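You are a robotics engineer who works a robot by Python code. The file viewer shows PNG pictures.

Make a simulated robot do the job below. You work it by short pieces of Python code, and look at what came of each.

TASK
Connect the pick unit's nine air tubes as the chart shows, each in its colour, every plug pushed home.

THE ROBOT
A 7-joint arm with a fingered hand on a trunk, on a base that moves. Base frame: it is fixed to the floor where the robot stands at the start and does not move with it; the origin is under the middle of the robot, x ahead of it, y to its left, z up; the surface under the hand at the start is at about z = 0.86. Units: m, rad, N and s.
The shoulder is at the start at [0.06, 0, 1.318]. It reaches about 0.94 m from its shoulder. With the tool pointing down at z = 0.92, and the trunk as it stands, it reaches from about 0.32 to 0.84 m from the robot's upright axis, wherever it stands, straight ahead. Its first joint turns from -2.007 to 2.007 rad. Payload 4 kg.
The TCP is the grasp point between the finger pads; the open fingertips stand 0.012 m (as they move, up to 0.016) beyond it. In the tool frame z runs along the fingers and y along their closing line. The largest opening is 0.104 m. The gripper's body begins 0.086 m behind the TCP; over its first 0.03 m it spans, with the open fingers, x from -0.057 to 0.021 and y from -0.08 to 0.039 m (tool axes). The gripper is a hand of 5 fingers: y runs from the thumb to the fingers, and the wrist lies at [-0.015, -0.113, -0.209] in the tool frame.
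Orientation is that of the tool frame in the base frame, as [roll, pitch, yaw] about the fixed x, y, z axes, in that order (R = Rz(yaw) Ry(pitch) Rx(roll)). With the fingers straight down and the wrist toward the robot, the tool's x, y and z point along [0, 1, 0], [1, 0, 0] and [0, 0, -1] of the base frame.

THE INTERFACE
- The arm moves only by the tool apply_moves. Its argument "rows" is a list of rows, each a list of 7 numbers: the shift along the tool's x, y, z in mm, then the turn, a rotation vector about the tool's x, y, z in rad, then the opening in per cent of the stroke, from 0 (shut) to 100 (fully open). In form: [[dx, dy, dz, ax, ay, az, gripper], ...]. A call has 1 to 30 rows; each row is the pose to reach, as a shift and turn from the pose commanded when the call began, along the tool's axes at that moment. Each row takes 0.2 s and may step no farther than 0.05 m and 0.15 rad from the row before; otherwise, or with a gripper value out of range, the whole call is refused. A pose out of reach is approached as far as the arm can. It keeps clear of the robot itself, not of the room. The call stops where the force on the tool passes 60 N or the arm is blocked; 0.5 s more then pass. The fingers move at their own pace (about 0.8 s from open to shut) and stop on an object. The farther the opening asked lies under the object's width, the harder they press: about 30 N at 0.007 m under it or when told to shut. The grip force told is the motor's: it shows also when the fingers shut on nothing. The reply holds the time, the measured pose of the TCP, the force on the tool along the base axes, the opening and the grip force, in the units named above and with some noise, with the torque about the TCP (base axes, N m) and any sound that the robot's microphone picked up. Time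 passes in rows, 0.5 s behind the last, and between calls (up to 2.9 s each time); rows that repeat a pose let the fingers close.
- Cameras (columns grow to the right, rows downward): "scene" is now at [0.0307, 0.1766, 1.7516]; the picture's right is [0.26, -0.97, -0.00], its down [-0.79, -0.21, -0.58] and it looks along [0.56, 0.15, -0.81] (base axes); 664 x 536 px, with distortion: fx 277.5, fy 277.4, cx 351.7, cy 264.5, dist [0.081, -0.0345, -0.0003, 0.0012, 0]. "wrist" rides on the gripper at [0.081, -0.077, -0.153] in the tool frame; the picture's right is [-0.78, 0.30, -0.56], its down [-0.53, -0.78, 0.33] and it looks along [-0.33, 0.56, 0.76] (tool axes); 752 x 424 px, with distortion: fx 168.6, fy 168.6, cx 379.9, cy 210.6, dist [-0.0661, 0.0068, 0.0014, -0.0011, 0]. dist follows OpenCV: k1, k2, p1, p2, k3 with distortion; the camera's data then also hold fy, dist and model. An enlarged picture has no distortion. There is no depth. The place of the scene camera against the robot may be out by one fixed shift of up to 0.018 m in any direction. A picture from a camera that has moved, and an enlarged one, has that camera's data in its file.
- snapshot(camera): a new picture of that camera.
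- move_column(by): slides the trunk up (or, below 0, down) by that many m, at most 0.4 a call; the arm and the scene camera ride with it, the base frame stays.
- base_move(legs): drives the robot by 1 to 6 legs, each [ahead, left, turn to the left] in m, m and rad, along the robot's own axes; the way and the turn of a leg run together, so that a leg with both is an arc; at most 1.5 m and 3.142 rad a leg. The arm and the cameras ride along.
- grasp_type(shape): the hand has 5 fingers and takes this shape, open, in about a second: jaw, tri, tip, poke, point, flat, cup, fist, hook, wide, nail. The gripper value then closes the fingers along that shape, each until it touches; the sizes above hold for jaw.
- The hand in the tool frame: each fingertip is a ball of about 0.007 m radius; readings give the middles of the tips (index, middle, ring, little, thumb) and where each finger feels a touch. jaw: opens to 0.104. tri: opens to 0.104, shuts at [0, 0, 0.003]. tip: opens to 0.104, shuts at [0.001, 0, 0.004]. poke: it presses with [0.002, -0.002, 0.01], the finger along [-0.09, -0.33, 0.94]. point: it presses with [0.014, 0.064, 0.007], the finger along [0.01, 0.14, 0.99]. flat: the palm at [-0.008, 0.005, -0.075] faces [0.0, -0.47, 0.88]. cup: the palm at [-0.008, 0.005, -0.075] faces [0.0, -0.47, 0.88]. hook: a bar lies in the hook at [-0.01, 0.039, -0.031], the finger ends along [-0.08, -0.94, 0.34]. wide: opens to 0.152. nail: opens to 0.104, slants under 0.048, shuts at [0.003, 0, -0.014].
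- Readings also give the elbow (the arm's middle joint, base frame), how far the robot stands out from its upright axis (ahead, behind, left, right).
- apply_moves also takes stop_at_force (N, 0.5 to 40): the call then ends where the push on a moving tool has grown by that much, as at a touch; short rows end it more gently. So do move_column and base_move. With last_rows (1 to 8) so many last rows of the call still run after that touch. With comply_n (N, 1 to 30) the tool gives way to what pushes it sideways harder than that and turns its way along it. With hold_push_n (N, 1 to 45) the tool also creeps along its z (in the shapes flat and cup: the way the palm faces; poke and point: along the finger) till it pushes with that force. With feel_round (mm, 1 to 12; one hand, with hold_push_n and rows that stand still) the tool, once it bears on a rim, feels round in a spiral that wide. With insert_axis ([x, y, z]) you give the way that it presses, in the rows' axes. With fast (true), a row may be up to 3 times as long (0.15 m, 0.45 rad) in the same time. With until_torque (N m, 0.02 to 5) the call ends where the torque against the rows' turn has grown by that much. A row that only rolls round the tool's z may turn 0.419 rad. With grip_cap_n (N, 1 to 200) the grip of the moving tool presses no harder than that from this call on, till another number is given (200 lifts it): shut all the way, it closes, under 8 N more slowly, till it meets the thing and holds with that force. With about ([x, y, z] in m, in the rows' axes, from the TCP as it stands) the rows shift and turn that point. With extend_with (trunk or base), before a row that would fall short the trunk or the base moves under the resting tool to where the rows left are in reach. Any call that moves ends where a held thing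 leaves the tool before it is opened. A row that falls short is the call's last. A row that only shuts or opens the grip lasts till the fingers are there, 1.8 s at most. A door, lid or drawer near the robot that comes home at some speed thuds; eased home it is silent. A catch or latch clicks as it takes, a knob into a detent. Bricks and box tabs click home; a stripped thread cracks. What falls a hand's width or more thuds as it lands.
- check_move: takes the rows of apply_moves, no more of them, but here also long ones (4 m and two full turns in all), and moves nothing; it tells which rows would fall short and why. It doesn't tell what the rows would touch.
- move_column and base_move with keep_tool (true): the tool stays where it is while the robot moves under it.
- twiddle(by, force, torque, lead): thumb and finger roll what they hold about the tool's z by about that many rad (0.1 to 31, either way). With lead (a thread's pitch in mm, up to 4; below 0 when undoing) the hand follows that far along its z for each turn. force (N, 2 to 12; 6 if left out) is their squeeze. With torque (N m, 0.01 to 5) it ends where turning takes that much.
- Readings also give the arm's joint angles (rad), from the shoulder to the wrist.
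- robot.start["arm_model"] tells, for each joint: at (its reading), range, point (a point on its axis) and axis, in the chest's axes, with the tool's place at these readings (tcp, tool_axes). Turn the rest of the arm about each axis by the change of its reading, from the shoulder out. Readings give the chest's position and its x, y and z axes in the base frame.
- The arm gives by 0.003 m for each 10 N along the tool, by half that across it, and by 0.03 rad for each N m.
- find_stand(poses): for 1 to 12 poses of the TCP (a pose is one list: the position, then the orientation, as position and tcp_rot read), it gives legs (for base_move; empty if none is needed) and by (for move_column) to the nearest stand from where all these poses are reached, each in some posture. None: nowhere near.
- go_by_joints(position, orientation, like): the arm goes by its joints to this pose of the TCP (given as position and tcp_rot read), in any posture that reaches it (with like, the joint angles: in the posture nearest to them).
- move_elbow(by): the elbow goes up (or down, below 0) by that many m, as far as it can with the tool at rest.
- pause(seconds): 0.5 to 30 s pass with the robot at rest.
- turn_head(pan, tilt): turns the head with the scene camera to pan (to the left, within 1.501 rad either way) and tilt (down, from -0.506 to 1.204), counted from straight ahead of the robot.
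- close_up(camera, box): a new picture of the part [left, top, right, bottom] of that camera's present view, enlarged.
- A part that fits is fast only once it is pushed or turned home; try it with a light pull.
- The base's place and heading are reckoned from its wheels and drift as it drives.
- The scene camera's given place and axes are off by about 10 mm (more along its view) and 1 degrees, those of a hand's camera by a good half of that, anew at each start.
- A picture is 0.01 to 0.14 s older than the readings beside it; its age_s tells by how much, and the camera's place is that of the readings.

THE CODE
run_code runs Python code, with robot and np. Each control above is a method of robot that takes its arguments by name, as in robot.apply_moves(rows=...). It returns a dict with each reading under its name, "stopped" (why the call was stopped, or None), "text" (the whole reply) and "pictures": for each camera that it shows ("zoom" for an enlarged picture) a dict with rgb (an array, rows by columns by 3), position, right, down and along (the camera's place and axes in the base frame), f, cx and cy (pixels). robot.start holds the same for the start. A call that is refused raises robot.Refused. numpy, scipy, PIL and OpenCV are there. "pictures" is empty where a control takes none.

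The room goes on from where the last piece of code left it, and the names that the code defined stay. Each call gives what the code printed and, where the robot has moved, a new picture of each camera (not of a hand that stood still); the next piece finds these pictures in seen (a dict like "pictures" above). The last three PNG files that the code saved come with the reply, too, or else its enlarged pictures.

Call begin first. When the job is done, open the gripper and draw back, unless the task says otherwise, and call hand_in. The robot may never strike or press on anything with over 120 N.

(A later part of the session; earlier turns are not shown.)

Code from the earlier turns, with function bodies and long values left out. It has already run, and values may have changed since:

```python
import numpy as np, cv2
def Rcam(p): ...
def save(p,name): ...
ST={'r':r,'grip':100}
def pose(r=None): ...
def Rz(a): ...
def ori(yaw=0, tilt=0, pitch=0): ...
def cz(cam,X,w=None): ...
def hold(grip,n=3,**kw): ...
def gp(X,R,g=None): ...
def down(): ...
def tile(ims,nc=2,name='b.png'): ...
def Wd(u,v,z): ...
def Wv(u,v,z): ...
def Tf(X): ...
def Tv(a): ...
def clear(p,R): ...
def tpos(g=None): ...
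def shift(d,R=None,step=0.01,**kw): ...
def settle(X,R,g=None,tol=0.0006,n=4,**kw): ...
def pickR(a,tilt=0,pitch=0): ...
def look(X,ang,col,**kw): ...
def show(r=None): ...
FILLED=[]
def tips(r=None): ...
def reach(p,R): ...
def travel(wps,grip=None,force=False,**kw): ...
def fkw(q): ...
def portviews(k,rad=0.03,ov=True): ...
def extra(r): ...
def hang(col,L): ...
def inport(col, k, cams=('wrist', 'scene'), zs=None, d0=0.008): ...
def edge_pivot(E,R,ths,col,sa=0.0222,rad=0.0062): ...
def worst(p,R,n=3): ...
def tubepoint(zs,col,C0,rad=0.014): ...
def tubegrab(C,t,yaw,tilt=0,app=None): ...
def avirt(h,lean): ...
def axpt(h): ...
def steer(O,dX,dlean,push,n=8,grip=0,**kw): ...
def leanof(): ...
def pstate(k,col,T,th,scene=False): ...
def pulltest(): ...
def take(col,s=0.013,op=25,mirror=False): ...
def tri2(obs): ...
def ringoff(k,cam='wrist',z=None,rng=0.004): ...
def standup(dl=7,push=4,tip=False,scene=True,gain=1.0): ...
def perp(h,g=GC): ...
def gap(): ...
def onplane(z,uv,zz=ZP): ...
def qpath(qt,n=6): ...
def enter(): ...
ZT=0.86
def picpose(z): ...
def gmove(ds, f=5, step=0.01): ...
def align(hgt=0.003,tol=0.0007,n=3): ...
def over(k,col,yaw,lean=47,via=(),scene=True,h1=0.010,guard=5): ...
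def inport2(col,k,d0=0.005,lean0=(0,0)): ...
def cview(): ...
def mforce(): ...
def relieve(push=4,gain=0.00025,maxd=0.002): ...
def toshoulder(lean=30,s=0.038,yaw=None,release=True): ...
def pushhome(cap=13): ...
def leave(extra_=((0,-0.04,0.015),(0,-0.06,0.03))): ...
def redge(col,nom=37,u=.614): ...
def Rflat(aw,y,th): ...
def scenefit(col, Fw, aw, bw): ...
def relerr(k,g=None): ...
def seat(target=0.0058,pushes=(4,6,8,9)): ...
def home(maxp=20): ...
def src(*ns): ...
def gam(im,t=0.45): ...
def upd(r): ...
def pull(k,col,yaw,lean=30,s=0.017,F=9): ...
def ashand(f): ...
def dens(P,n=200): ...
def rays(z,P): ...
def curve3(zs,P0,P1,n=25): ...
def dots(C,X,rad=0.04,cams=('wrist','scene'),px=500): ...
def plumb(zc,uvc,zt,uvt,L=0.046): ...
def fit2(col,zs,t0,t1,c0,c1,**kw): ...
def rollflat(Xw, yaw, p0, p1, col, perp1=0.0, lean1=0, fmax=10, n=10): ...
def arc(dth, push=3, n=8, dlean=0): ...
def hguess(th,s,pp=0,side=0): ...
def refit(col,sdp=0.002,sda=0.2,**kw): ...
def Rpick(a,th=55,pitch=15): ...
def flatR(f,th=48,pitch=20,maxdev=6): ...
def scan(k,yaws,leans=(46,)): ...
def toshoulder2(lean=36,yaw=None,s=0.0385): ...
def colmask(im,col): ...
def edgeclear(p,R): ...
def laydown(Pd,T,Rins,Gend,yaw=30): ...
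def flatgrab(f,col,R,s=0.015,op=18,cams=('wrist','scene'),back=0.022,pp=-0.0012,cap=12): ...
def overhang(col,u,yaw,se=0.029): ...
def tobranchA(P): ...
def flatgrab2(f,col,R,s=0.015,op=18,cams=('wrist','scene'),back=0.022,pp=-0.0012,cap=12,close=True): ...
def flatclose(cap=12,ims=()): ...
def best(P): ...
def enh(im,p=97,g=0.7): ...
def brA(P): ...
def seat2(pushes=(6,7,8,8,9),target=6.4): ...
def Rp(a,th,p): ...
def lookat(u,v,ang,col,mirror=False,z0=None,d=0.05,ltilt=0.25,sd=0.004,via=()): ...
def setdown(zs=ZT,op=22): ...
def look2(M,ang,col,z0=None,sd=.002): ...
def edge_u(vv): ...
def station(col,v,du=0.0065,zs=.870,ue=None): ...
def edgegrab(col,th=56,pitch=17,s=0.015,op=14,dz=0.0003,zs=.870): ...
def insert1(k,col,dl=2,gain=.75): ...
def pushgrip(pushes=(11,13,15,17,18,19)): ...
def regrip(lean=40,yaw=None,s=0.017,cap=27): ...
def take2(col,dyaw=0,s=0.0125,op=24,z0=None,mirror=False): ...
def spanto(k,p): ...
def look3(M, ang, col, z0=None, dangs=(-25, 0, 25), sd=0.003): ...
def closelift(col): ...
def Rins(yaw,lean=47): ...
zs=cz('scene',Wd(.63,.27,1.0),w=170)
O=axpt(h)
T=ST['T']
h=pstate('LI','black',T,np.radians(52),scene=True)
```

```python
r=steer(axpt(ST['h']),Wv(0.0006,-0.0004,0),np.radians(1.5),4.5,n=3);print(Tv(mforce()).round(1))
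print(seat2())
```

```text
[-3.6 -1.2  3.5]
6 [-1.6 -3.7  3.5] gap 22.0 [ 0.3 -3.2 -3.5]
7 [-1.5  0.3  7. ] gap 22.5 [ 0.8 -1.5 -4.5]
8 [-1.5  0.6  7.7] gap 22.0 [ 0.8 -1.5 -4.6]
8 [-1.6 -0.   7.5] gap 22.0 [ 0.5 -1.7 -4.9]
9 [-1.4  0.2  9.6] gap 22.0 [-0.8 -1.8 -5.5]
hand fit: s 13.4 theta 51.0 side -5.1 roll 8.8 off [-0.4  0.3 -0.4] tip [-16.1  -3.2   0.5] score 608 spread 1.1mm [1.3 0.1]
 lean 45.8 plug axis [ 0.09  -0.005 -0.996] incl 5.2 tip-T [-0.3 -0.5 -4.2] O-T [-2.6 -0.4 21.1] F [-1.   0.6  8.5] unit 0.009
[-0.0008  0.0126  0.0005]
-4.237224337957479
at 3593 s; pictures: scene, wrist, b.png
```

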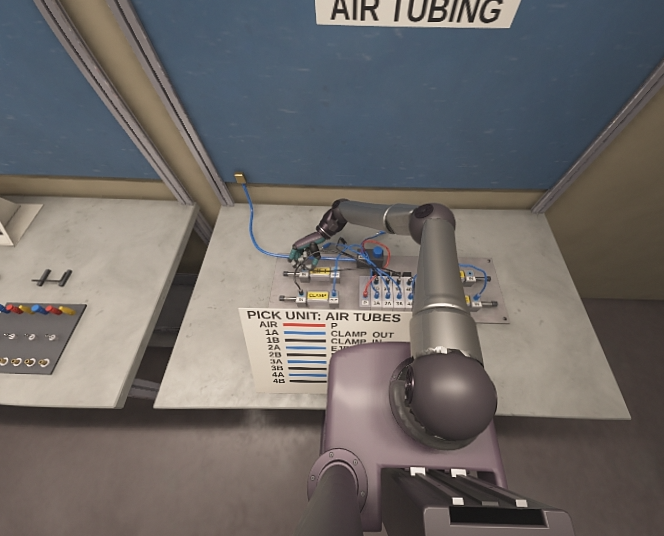

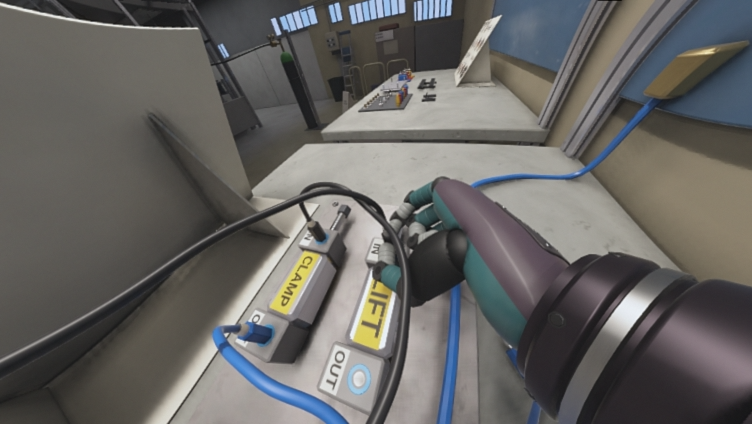

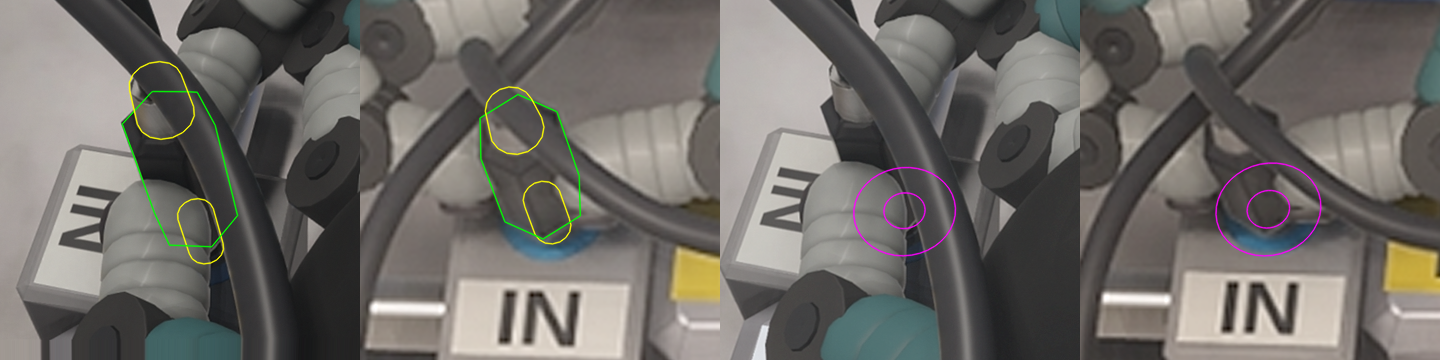

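```python
for d,p in [((0.0012,0),8),((0.0008,0),9),((0,0),10),((0,0),11)]:
    r=steer(axpt(ST['h']),Wv(d[0],d[1],0),np.radians(0.7),p,n=3);r=hold(0,2,hold_push_n=p,insert_axis=down());e=Tv(tpos(axpt(ST['h']))-ST['T'])*1000
    print(p,Tv(mforce()).round(1),'gap %.1f'%gap(),e.round(1),extra(r))
    if e[2]<18.3 or gap()<20: break
h=pstate('LI','black',ST['T'],np.radians(leanof()+2),scene=True);print(np.round(perp(h),4));tile([enh(i) for i in h['ims']+portviews('LI')],4)
```

```text
8 [-3.4 -0.4  8.2] gap 22.0 [-2.8 -0.2 21.4] []
9 [-3.  -4.3  6.5] gap 21.9 [-0.6 -2.5 20.6] []
10 [-2.8 -0.2  8.1] gap 22.5 [-1.   0.2 16.9] []
hand fit: s 11.3 theta 45.1 side -5.5 roll 10.4 off [-1.   0.2 -1. ] tip [-13.8  -3.1   1.4] score 613 spread 1.2mm [0.7 0.2]
 lean 43.6 plug axis [ 0.026 -0.008 -1.   ] incl 1.5 tip-T [-0.2  0.2 -6.4] O-T [-0.8  0.4 16.8] F [-2.7  0.9  8. ] unit 0.005
[-0.0011  0.0114  0.0007]
at 3598 s; pictures: scene, wrist, b.png
```

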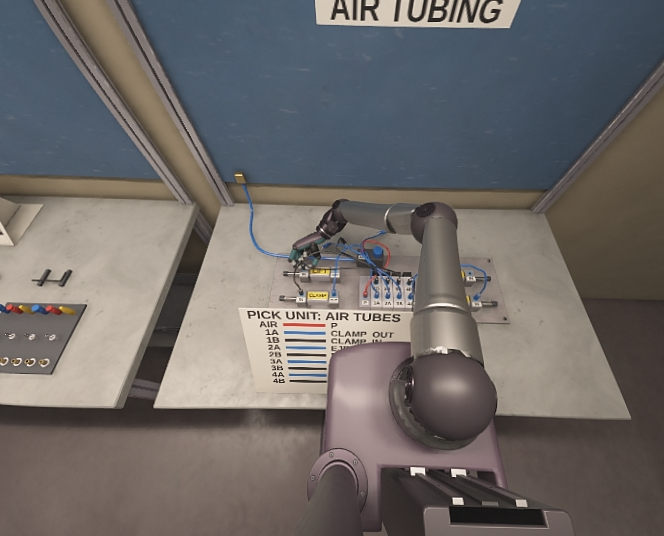

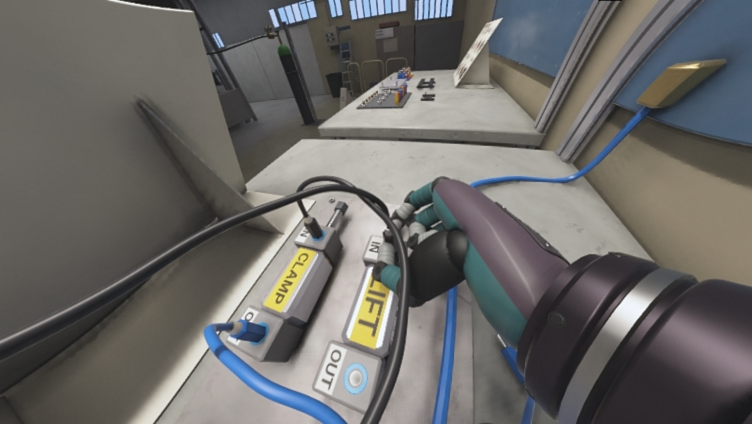

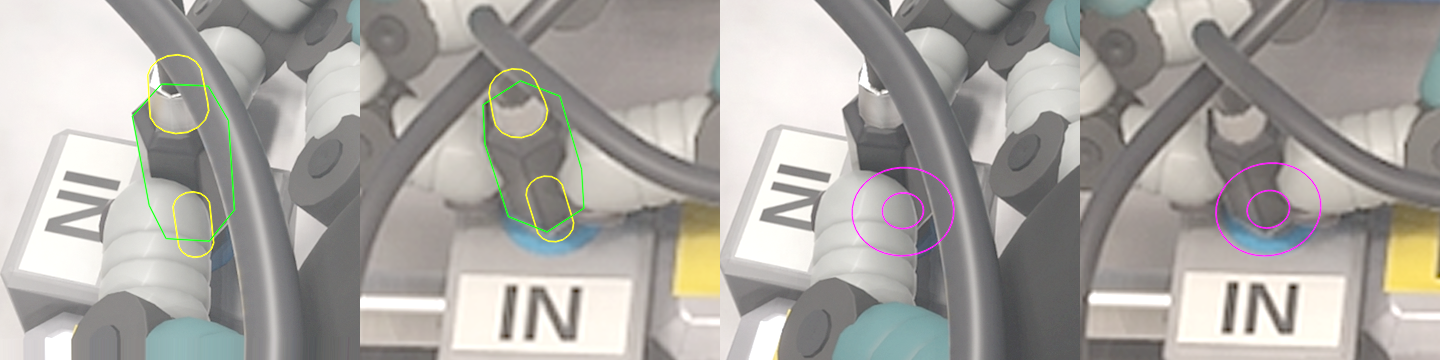

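```python
regrip()
```

```text
LI depth 6.8 mm, top leans u -2.1 v 0.4 deg, roll -6, off [ 0.2 -0.1] score 622
{'chart': 0.206, 'wall': 0.136, 'table': 0.056, 'unit': 0.007, 'plugs': 0.077}
LI depth 6.0 mm, top leans u 3.7 v 14.5 deg, roll -0, off [ 0.2 -0.3] score 430
corr [1.7 3.7 0. ]
w 0.0074 gf 8.1 F [0.2, 0.1, 2.3] i [3.9, 9.9, -13.3] t [2.8, -13.1, -14.6] touch [0.8, 3.8, -10.6] [0.6, -8.9, -10.9] 
w 0.0067 gf 16.0 F [1.4, 0.0, 2.3] i [4.6, 9.4, -12.7] t [2.8, -13.1, -14.6] touch [0.9, 4.3, -10.4] [0.1, -8.1, -9.9] 
w 0.0059 gf 27.1 F [0.2, -0.9, 2.7] i [4.6, 9.4, -12.7] t [2.8, -13.1, -14.6] touch [0.5, 3.7, -8.6] [-0.1, -7.9, -9.4] 
hand fit: s 17.6 theta 41.6 side -0.7 roll 7.6 off [0.1 0.4 0.1] tip [-15.9  -1.8   8.6] score 565 spread 0.2mm [ 0.8 -0.2]
[0.0007 0.018  0.    ]
at 3606 s; pictures: scene, wrist, a.png
```

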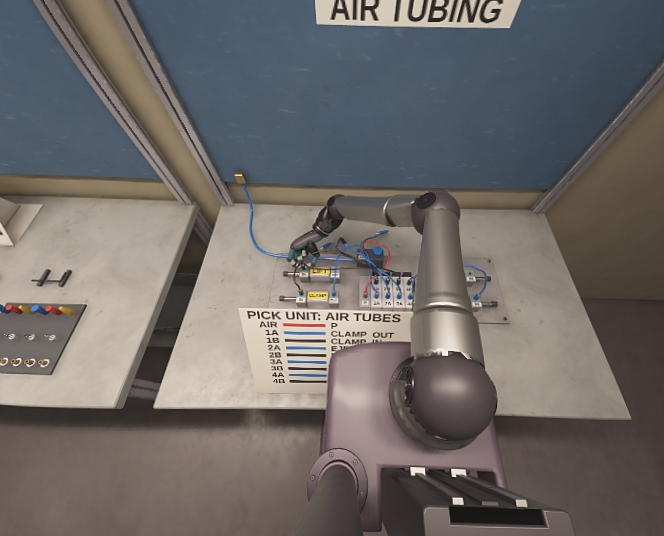

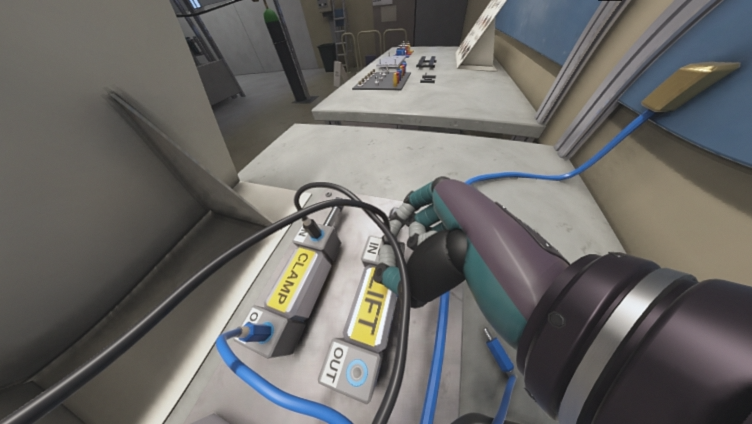

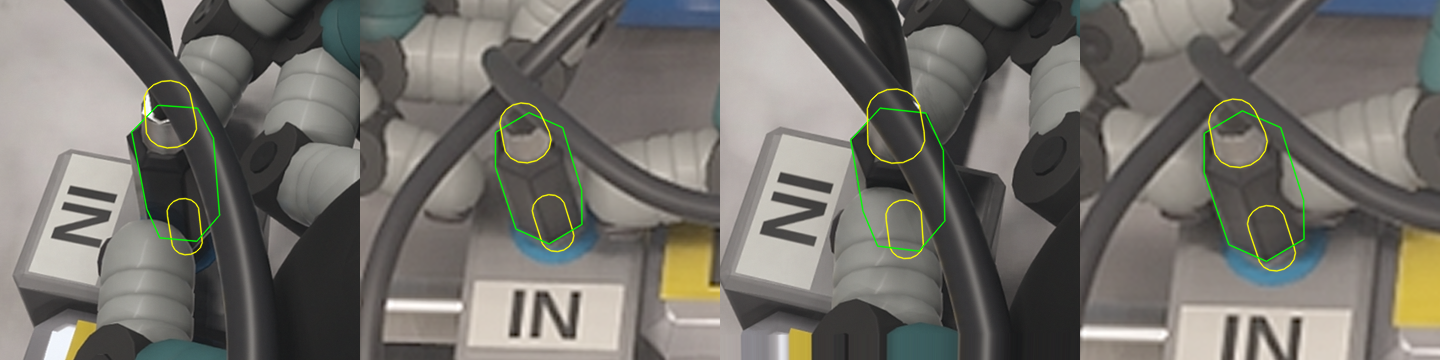

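```python
ok=pushgrip((8,12,15,18,20,21));print(ok)
```

```text
8 [] [-1.1 -1.   8. ] gap 22.7 w 5.8 gf 26.7 [ 0.9 -0.  -6.4]
12 [] [ 0.6 -0.2 10. ] gap 22.7 w 5.8 gf 27.1 [ 1.5 -0.8 -6.8]
15 [] [ 0.1  0.2 13. ] gap 22.1 w 6.2 gf 26.8 [ 0.8  2.  -7.4]
  !! 3609.7 heard: snap
18 ['heard: snap'] [ 0.3 -0.2 10.6] gap 23.4 w 6.5 gf 27.0 [  0.3   1.1 -11.4]
hand fit: s 16.7 theta 41.3 side -2.2 roll -5.0 off [0.5 0.6 0.5] tip [-14.6  -3.1   7.8] score 604 spread 0.9mm [0.5 0.4]
 lean 40.1 plug axis [ 0.021 -0.037 -0.999] incl 2.4 tip-T [-0.2 -0.1 -9.9] O-T [-0.8  1.  18.7] F [ 0.3 -0.2 10.6] unit 0.009
[ 0.001   0.0166 -0.0005]
True
at 3610 s; pictures: scene, wrist, b.png
```

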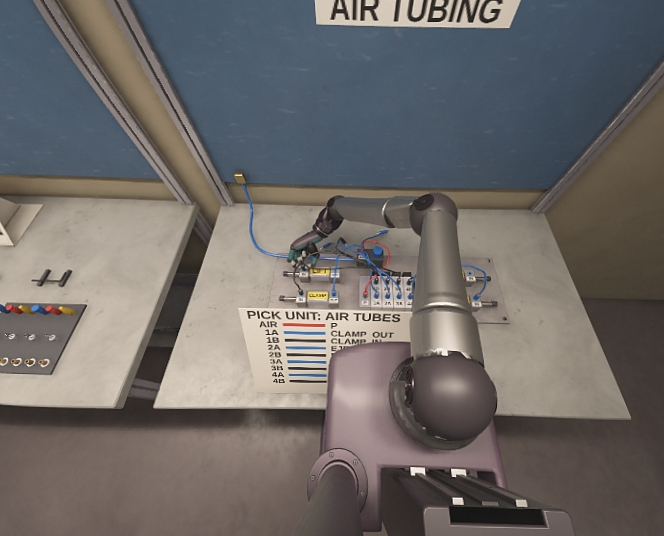

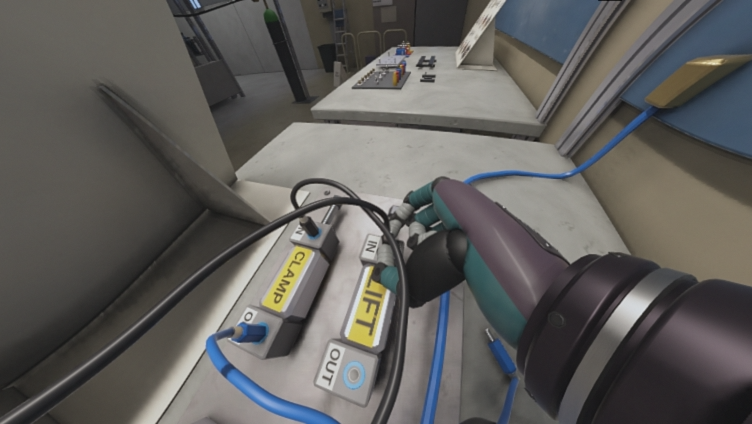

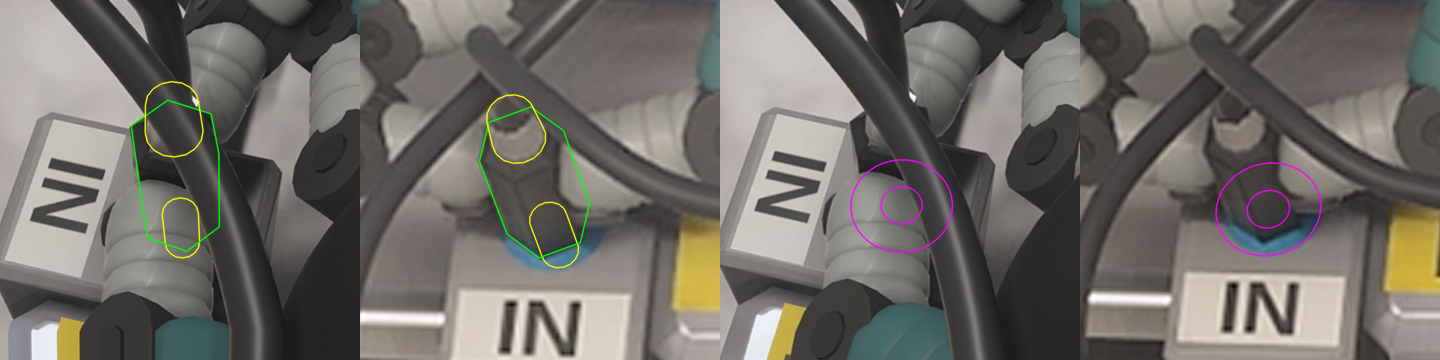

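```python
r=hold(0,4,hold_push_n=16,insert_axis=down());print(Tv(r['force']).round(1),(Tv(tpos(ST['h']['tip'])-ST['T'])*1000).round(1))
leave(extra_=((.025,0,.01),(.015,0,.04),(0,0,.09)))
print(FILLED,clear(*pose()))
zs=cz('scene',Wd(.65,.27,.97),w=170);save(zs['rgb'],'a.png')
```

```text
[-0.8 -2.  15.2] [ -0.1  -0.2 -10.3]
G [0.7063 0.4046 1.0722] F [-1.3, 0.3, 0.4] elbow [0.589 0.081 1.341] arm-chart 0.150 q [0.07, 1.466, 0.963, 0.885, -0.126, 1.335, -0.925] 
['AIR', 'P', 'CO', 'A1', 'CI', 'B1', 'A2', 'B2', 'A3', 'B3', 'A4', 'B4', 'GO', 'GI', 'LI'] {'chart': 0.267, 'wall': 0.073, 'table': 0.198, 'unit': 0.157, 'plugs': 0.128}
at 3623 s; pictures: scene, wrist, a.png
```

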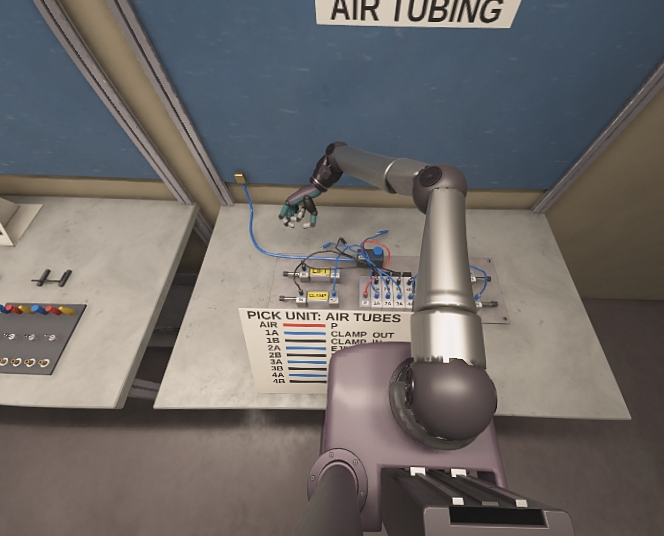

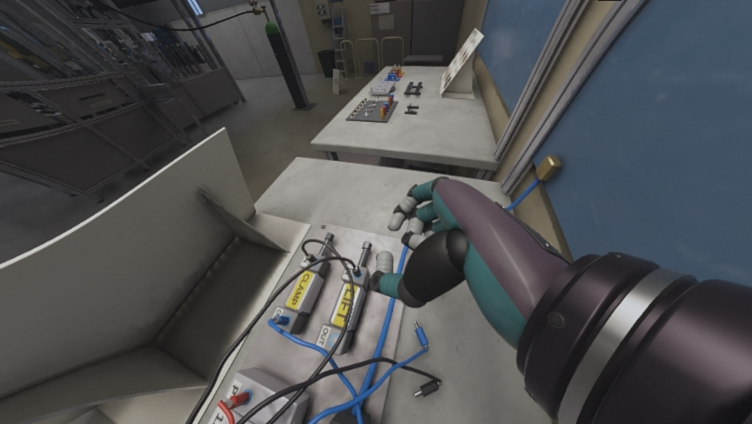

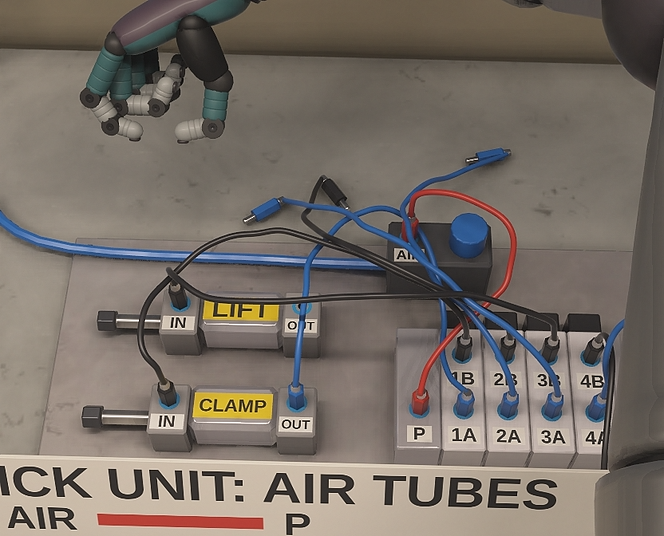

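```python
W=[gp(Wd(.72,.36,1.17),ori(np.radians(85),np.radians(35))),gp(Wd(.76,.12,1.16),ori(np.radians(80),np.radians(25)))]
print([clear(*p) for p in W],[round(reach(*p),3) for p in W])
travel(W,grip=22,step=0.025,stop_at_force=3);upd(robot.pause(seconds=0.5));show()
zs=cz('scene',Wd(.68,.21,.96),w=125);zw=cz('wrist',Wd(.68,.21,.95),w=250);save(zs['rgb'],'a.png');save(enh(zw['rgb']),'b.png')
```

```text
[{'chart': 0.282, 'wall': 0.079, 'table': 0.301, 'unit': 0.246, 'plugs': 0.22}, {'chart': 0.316, 'wall': 0.078, 'table': 0.294, 'unit': 0.2, 'plugs': 0.198}] [np.float64(0.608), np.float64(0.607)]
G [0.7587 0.1206 1.1607] F [0.4, -0.2, 0.3] elbow [ 0.507 -0.086  1.428] arm-chart 0.194 q [0.627, 1.203, 0.986, 1.072, -0.18, 1.426, -1.175]
at 3640 s; pictures: scene, wrist, a.png, b.png
```

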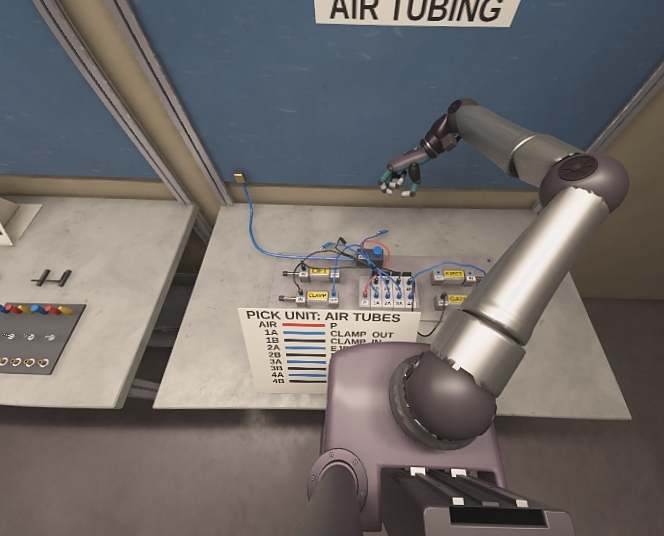

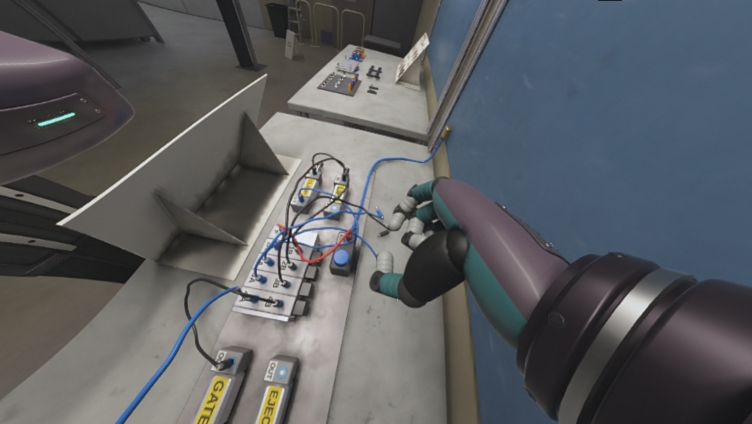

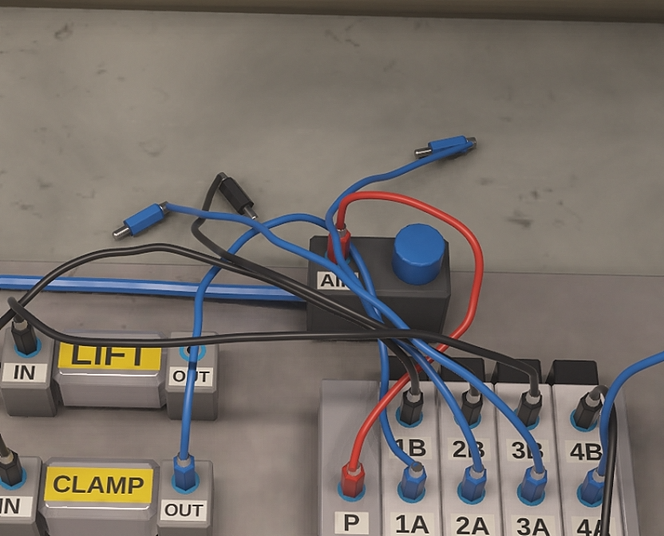

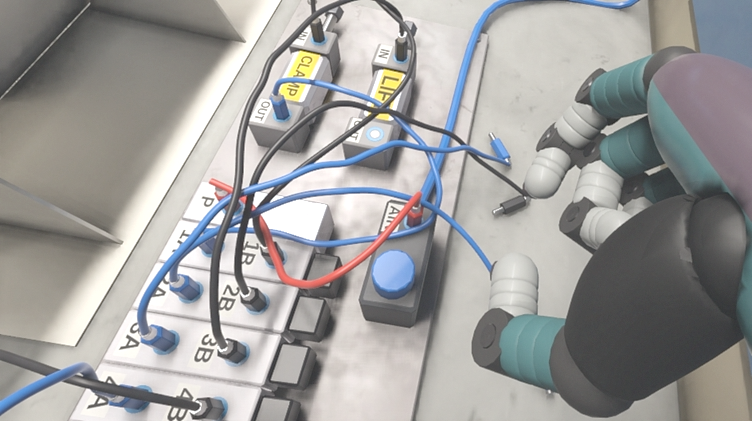

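```python
for z_ in (zs,zw): z_['Rc']=Rcam(z_)
C={}
C['CI']=([(30,290),(50,275),(100,253),(160,246),(220,263),(290,290),(350,318),(400,350),(412,385)],[(385,2),(412,30),(412,70),(385,110),(340,145),(295,170),(265,200),(262,235)])
C['B2']=([(470,390),(450,365),(400,340),(330,305),(250,265),(205,240),(195,222),(205,195),(222,175)],[(245,285),(240,240),(250,185),(280,135),(320,106),(370,105),(420,122),(470,155),(525,195)])
C['A3']=([(540,465),(525,425),(480,385),(410,335),(350,280),(290,247),(250,222),(205,215),(168,208)],[(147,330),(143,305),(165,260),(205,215),(260,187),(320,170),(390,145),(450,150),(470,151),(506,162)])
C['A2']=([(478,465),(470,425),(440,380),(390,325),(345,275),(328,225),(345,190),(400,172),(470,145)],[(175,278),(185,245),(230,218),(290,200),(350,188),(410,198),(450,220),(490,270)])
C['B3']=([(535,385),(520,360),(470,345),(400,335),(300,339),(200,342),(100,344),(50,335),(12,300)],[(225,340),(213,310),(220,250),(238,200),(243,130),(270,65),(310,15),(360,0)])
C['CO']=([(185,455),(192,360),(200,290),(235,245),(280,220),(320,217),(355,250),(378,310),(385,380),(390,440),(412,465)],[(280,100),(277,88),(300,81),(350,92),(395,115),(430,150),(440,190),(425,225),(385,238),(330,243),(280,234),(225,232)])
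C['red']=([(340,228),(345,200),(375,195),(430,207),(470,235),(480,285),(465,325),(420,365),(375,410),(355,460)],[(417,205),(415,198),(390,230),(350,268),(305,285),(280,275),(265,240),(245,200),(213,183)])
CV={}
for k,(p0,p1) in C.items():
    X,D=curve3((zs,zw),p0,p1,n=12);CV[k]=X;print(k);print(np.c_[X,D].round(3).tolist())
for nm,uv in [('A3 collar',(165,207)),('A3 tip',(114,236)),('B2 collar',(222,176)),('B2 tip',(256,219))]: print(nm,onplane(zs,uv,.866))
for nm,uv in [('A3 collar',(507,165)),('A3 tip',(491,132)),('B2 collar',(529,197)),('B2 tip',(493,213))]: print(nm,onplane(zw,uv,.866))
```

```text
CI
[[0.634, 0.388, 1.002, 0.0], [0.662, 0.373, 0.982, 0.0], [0.668, 0.351, 0.989, 0.0], [0.672, 0.327, 0.993, 0.0], [0.67, 0.303, 0.992, 0.0], [0.662, 0.28, 0.991, 0.0], [0.652, 0.257, 0.993, 0.0], [0.641, 0.236, 0.996, 0.0], [0.627, 0.215, 1.001, 0.0], [0.614, 0.194, 1.005, 0.0], [0.604, 0.174, 0.997, 0.0], [0.599, 0.163, 0.962, 0.0]]
B2
[[0.6, 0.128, 0.955, 0.0], [0.598, 0.145, 0.99, 0.0], [0.598, 0.165, 1.01, 0.0], [0.6, 0.184, 1.021, 0.0], [0.605, 0.202, 1.029, 0.0], [0.613, 0.219, 1.033, 0.0], [0.623, 0.236, 1.033, 0.0], [0.639, 0.254, 1.022, 0.0], [0.665, 0.274, 0.995, 0.0], [0.717, 0.294, 0.937, 0.0], [0.797, 0.301, 0.855, 0.0], [0.806, 0.285, 0.877, 0.001]]
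A3
[[0.553, 0.09, 0.954, 0.001], [0.56, 0.103, 0.991, 0.0], [0.569, 0.123, 1.009, 0.0], [0.579, 0.143, 1.018, 0.0], [0.592, 0.162, 1.021, 0.0], [0.611, 0.179, 1.019, 0.0], [0.633, 0.196, 1.014, 0.0], [0.651, 0.217, 1.008, 0.0], [0.672, 0.239, 0.997, 0.0], [0.705, 0.261, 0.971, 0.0], [0.734, 0.289, 0.933, 0.0], [0.779, 0.322, 0.874, 0.0]]
A2
[[0.552, 0.125, 0.953, 0.0], [0.563, 0.134, 0.985, 0.0], [0.577, 0.148, 1.0, 0.0], [0.596, 0.163, 1.002, 0.0], [0.618, 0.178, 0.998, 0.0], [0.641, 0.195, 0.992, 0.0], [0.672, 0.209, 0.98, 0.0], [0.688, 0.209, 0.992, 0.013], [0.693, 0.197, 1.022, 0.016], [0.692, 0.18, 1.043, 0.002], [0.691, 0.163, 1.062, 0.015], [0.692, 0.149, 1.086, 0.022]]
B3
[[0.603, 0.091, 0.959, 0.002], [0.599, 0.117, 1.006, 0.0], [0.598, 0.147, 1.017, 0.0], [0.596, 0.176, 1.027, 0.0], [0.589, 0.204, 1.038, 0.0], [0.585, 0.231, 1.04, 0.0], [0.584, 0.259, 1.039, 0.0], [0.583, 0.286, 1.036, 0.0], [0.584, 0.314, 1.03, 0.0], [0.589, 0.342, 1.021, 0.0], [0.601, 0.373, 1.009, 0.0], [0.615, 0.388, 1.008, 0.02]]
CO
[[0.555, 0.296, 0.95, 0.0], [0.574, 0.291, 0.98, 0.0], [0.608, 0.293, 0.985, 0.0], [0.651, 0.292, 0.972, 0.0], [0.699, 0.276, 0.946, 0.0], [0.713, 0.247, 0.959, 0.0], [0.718, 0.214, 0.955, 0.0], [0.696, 0.191, 0.942, 0.0], [0.662, 0.18, 0.936, 0.0], [0.628, 0.177, 0.93, 0.0], [0.589, 0.177, 0.931, 0.0], [0.56, 0.165, 0.936, 0.007]]
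red
[[0.703, 0.207, 0.97, 0.001], [0.703, 0.198, 1.003, 0.002], [0.696, 0.176, 1.015, 0.0], [0.689, 0.153, 1.015, 0.0], [0.674, 0.134, 1.015, 0.0], [0.656, 0.126, 1.003, 0.0], [0.637, 0.128, 0.99, 0.0], [0.619, 0.141, 0.983, 0.0], [0.605, 0.159, 0.977, 0.0], [0.589, 0.177, 0.973, 0.0], [0.572, 0.19, 0.965, 0.001], [0.551, 0.197, 0.959, 0.0]]
A3 collar [0.7851 0.3253 0.866 ]
A3 tip [0.7596 0.3596 0.866 ]
B2 collar [0.8131 0.2859 0.866 ]
B2 tip [0.7768 0.2605 0.866 ]
A3 collar [0.7829 0.3232 0.866 ]
A3 tip [0.7587 0.3629 0.866 ]
B2 collar [0.8117 0.2889 0.866 ]
B2 tip [0.7753 0.2618 0.866 ]
at 3640 s; pictures: none, as the robot has not moved
```

```python
TT=np.array([-0.0003,-0.0346,-0.012]);R=ori(np.radians(-8),0,np.radians(-2))
X=Wd(.748,.343,ZT+0.009)
W=[gp(Wd(.79,.25,1.17),ori(np.radians(40),np.radians(10))),gp(Wd(.80,.37,1.08),R),gp(X+Wv(0.01,0.005,0.05),R,TT)]
print([clear(*p) for p in W+[gp(X,R,TT)]],[round(reach(*p),3) for p in W])
travel(W,grip=50,step=0.02,stop_at_force=3);upd(robot.pause(seconds=0.5));show()
im=look3((.772,.341),124,'blue',dangs=(0,),sd=0.003);tile([im],4)
z=cz('wrist',Wd(.78,.33,.87),w=250);save(enh(z['rgb']),'a.png')
```

```text
[{'chart': 0.3, 'wall': 0.111, 'table': 0.304, 'unit': 0.218, 'plugs': 0.201}, {'chart': 0.234, 'wall': 0.112, 'table': 0.215, 'unit': 0.18, 'plugs': 0.166}, {'chart': 0.182, 'wall': 0.12, 'table': 0.058, 'unit': 0.035, 'plugs': 0.092}, {'chart': 0.177, 'wall': 0.13, 'table': 0.008, 'unit': -0.001, 'plugs': 0.06}] [np.float64(0.499), np.float64(0.511), np.float64(0.527)]
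G [0.7925 0.3455 0.9246] F [1.4, 0.1, -0.1] elbow [0.451 0.374 1.387] arm-chart 0.122 q [-0.908, 1.332, -0.579, 1.449, 0.216, -0.005, 0.792] 
fit mid [0.7743 0.3409 0.866 ] ang 126.3 el 0.0 score 0.73 381
at 3661 s; pictures: scene, wrist, b.png, a.png
```

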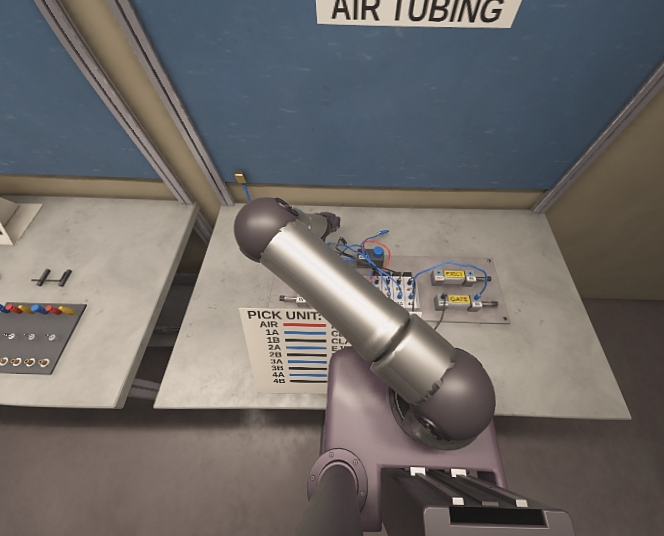

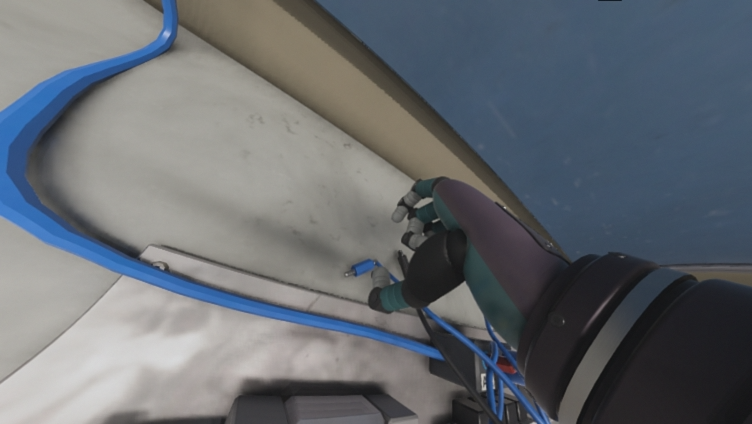

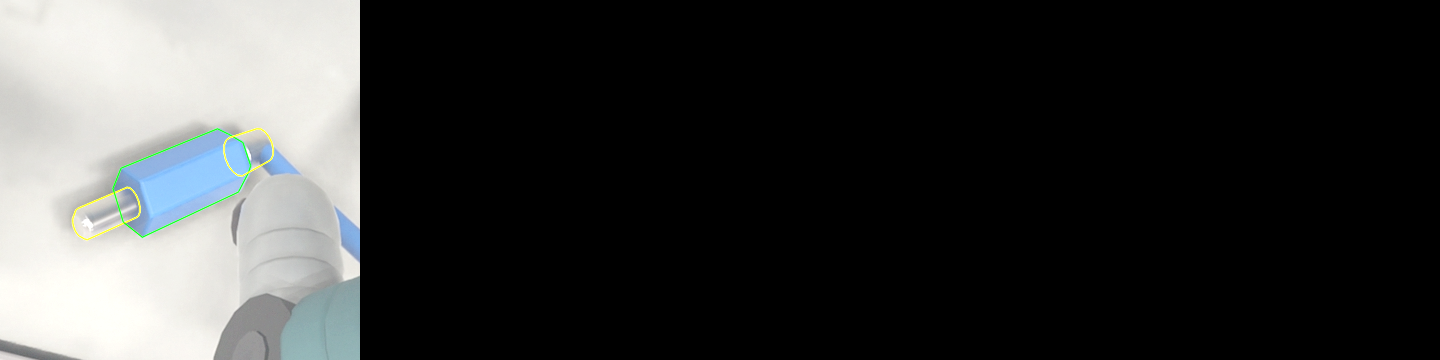

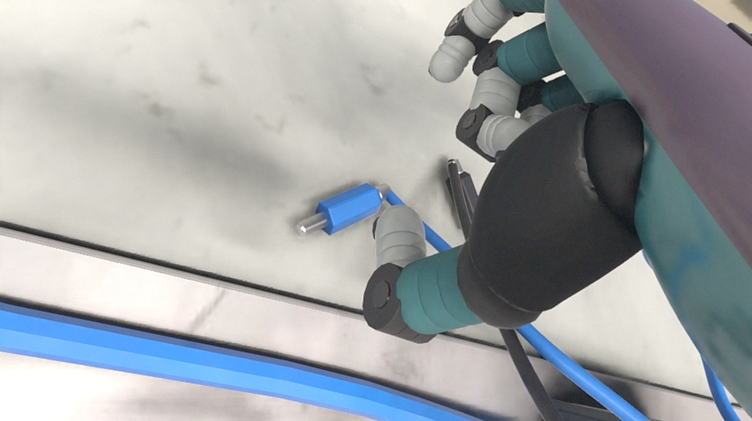

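```python
TT=np.array(ST['r']['fingertips'][4]);print(TT)
X=Wd(.7505,.349,.8705);print(clear(*gp(X,R,TT)))
settle(X+[0,0,0.012],R,g=TT,stop_at_force=2.5,n=2)
r=shift(np.array([0,0,-0.012]),step=0.002,stop_at_force=1.5);print((r['stopped'] or '')[:20],Tf(tpos(TT)))
z1=cz('wrist',Wd(.78,.34,.87),w=200)
for uv in [(.762,.357),(.775,.361)]:
    settle(Wd(uv[0],uv[1],.8697),R,g=TT,stop_at_force=3,n=1)
z2=cz('wrist',Wd(.78,.34,.87),w=200);print(Tf(tpos(TT)))
save(enh(z1['rgb']),'a.png');save(enh(z2['rgb']),'b.png')
```

```text
[-0.0006 -0.0337 -0.0122]
{'chart': 0.179, 'wall': 0.128, 'table': 0.009, 'unit': 0.001, 'plugs': 0.058}
stopped in row 7: th [0.7507 0.35   0.8713]
[0.7748 0.3603 0.8698]
at 3667 s; pictures: scene, wrist, a.png, b.png
```

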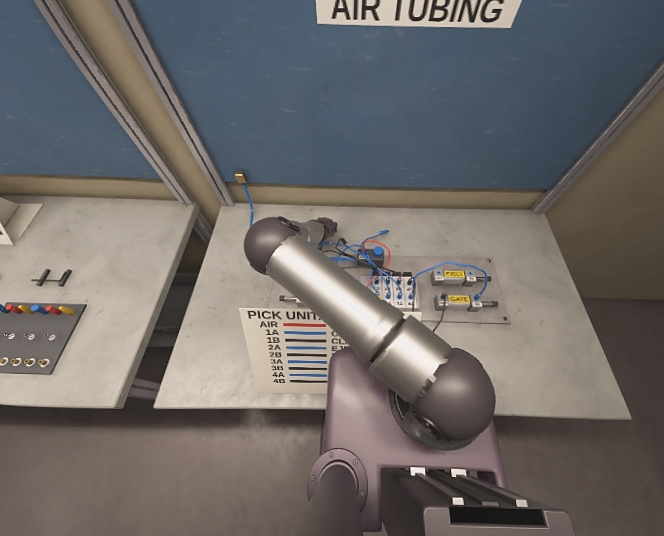

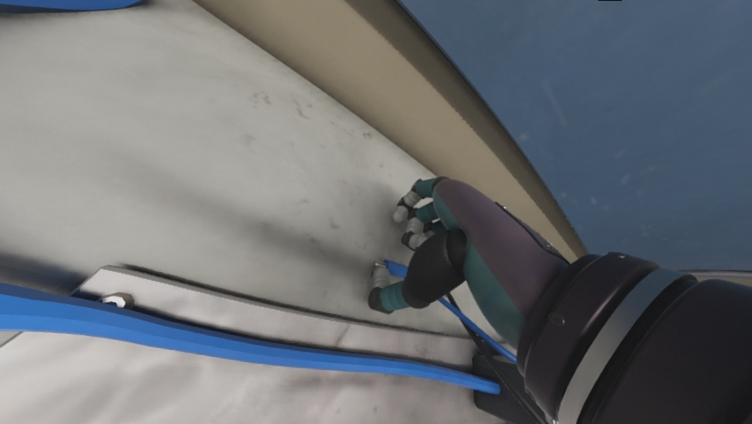

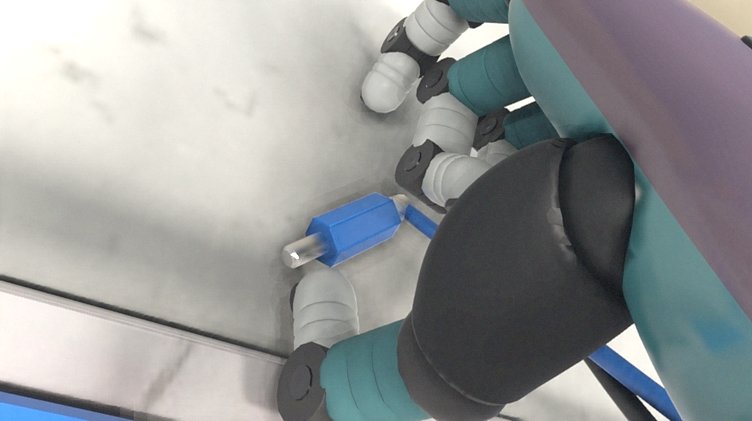

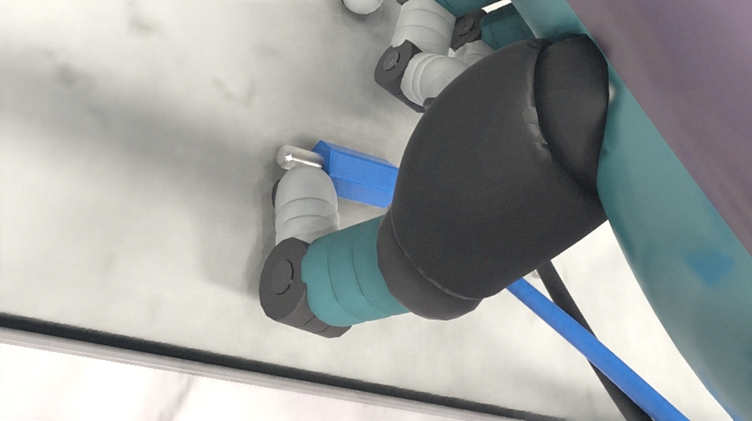

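```python
print(onplane(z2,(279,156),.866),onplane(z2,(322,161),.866))
for uv in [(.788,.361),(.801,.358),(.811,.351),(.818,.342)]:
    settle(Wd(uv[0],uv[1],.8697),R,g=TT,stop_at_force=3,n=1)
print(Tf(tpos(TT)),clear(*pose()))
gmove([(-.003,.004,0.0),(0,0,.03)],f=3)
W=[gp(Wd(.83,.33,.96),ori(np.radians(30),np.radians(5))),gp(Wd(.815,.33,.94),ori(np.radians(90),np.radians(15)))]
print([clear(*p) for p in W],[round(reach(*p),3) for p in W])
travel(W,grip=40,step=0.012,stop_at_force=3);upd(robot.pause(seconds=0.5));show()
z=cz('wrist',Wd(.80,.33,.87),w=200);save(enh(z['rgb']),'a.png')
```

```text
[0.7831 0.3687 0.866 ] [0.786  0.3548 0.866 ]
[0.8183 0.3434 0.8697] {'chart': 0.244, 'wall': 0.061, 'table': 0.009, 'unit': 0.065, 'plugs': 0.099}
[{'chart': 0.255, 'wall': 0.081, 'table': 0.094, 'unit': 0.093, 'plugs': 0.113}, {'chart': 0.306, 'wall': 0.032, 'table': 0.074, 'unit': 0.098, 'plugs': 0.12}] [np.float64(0.548), np.float64(0.675)]
G [0.8146 0.33   0.9401] F [1.0, 0.4, -0.3] elbow [0.586 0.073 1.244] arm-chart 0.094 q [0.093, 1.744, 1.194, 0.557, -0.609, 1.232, -1.279]
at 3681 s; pictures: scene, wrist, a.png
```

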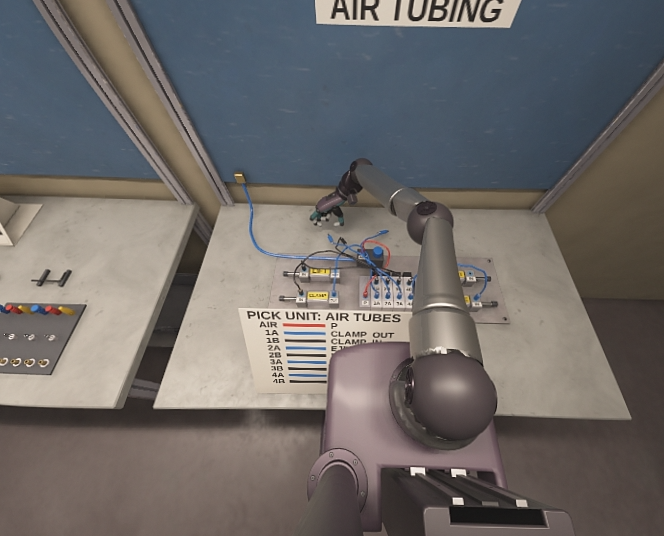

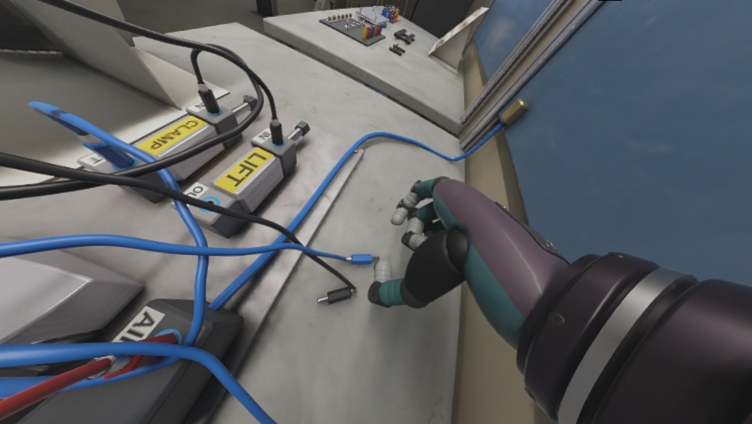

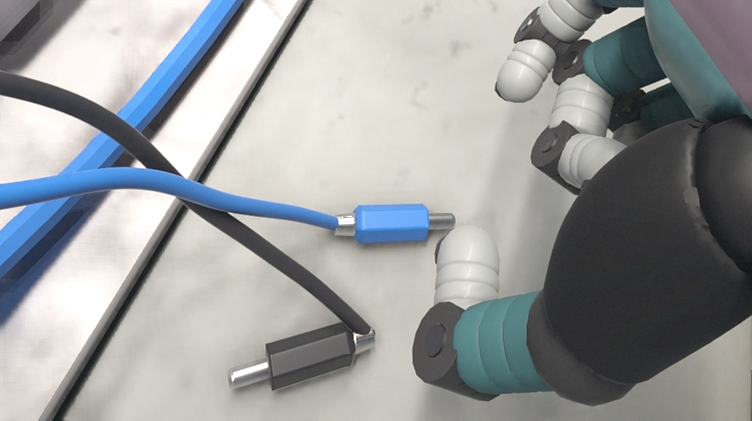

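```python
c,t=onplane(z,(336,225),.866),onplane(z,(455,220),.866);a0=(t-c)/np.linalg.norm(t-c);M=c+a0*0.020;ang=np.degrees(np.arctan2(a0[1],a0[0]));print(c,t,ang)
F,a,b,im=look(Wd(*M),ang,'blue',sd=0.002);ST['lk']=(F,a,b);tile([im],4)
for dy in (0,-8,-15):
    P=gp(F-0.0125*a,Rz(np.radians(dy))@pickR(a));print(dy,clear(*P),round(reach(*P),3),Tf(P[0]+P[1]@[.081,-.077,-.153]))
```

```text
[0.7877 0.3166 0.866 ] [0.8295 0.3365 0.866 ] 25.514637964157902
fit mid [0.8059 0.3253 0.866 ] ang 25.2 el 0.0 score 0.81 411
0 {'chart': 0.315, 'wall': 0.044, 'table': 0.0, 'unit': 0.043, 'plugs': 0.041} 0.685 [0.7686 0.2226 1.0045]
-8 {'chart': 0.301, 'wall': 0.058, 'table': 0.0, 'unit': 0.049, 'plugs': 0.031} 0.671 [0.7547 0.2289 1.0045]
-15 {'chart': 0.289, 'wall': 0.071, 'table': 0.0, 'unit': 0.048, 'plugs': 0.025} 0.658 [0.7433 0.2359 1.0045]
at 3681 s; pictures: b.png
```

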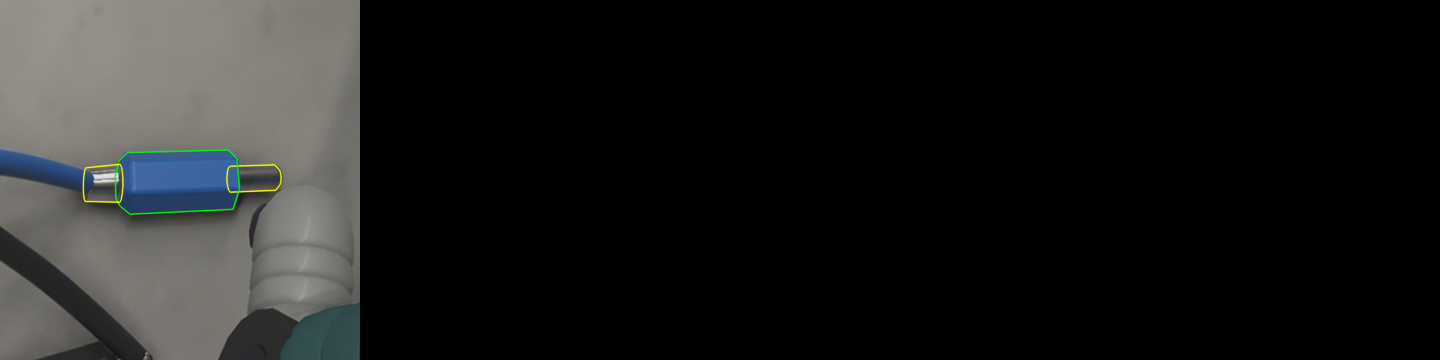

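```python
take2('blue',dyaw=-5,s=0.0125,op=22);O=axpt(ST['h']);tips();show()
```

```text
fit mid [0.8046 0.3247 0.866 ] ang 25.3 el 0.0 score 0.54 339
moved [-1.3 -0.6  0. ]
w 0.009 gf 4.8 F [0.7, 0.7, 3.4] i [3.5, 11.1, -14.5] t [3.1, -13.8, -14.7] touch [4.3, 7.5, -11.7] [2.6, -7.9, -12.5] 
G-C [ 0.3 -0.2  2.5]
w 0.0082 gf 5.0 F [-0.4, 0.9, -0.5] i [2.8, 10.2, -14.0] t [2.0, -13.5, -14.5] touch [3.2, 5.4, -13.1] [2.9, -7.7, -12.3] 
w 0.0067 gf 8.2 F [0.1, -0.2, -0.1] i [2.2, 8.2, -13.8] t [3.4, -13.1, -15.6] touch [2.6, 4.3, -9.7] [3.3, -7.0, -11.5] 
hand fit: s 11.3 theta 95.3 side 1.5 roll 29.5 off [-0.3 -0.2  3.7] tip [-20.8  -2.1 -13.1] score 514 spread 0.0mm 
[ 0.0034  0.012  -0.0012]
w 0.0067 gf 8.2 F [0.1, -0.2, -0.1] i [2.2, 8.2, -13.8] t [3.4, -13.1, -15.6] touch [2.6, 4.3, -9.7] [3.3, -7.0, -11.5] 
G [0.8069 0.3249 0.8801] F [0.1, -0.2, -0.1] elbow [0.582 0.072 1.218] arm-chart 0.076 q [0.099, 1.82, 1.203, 0.588, -0.698, 1.159, -1.716]
at 3694 s; pictures: scene, wrist, b.png
```

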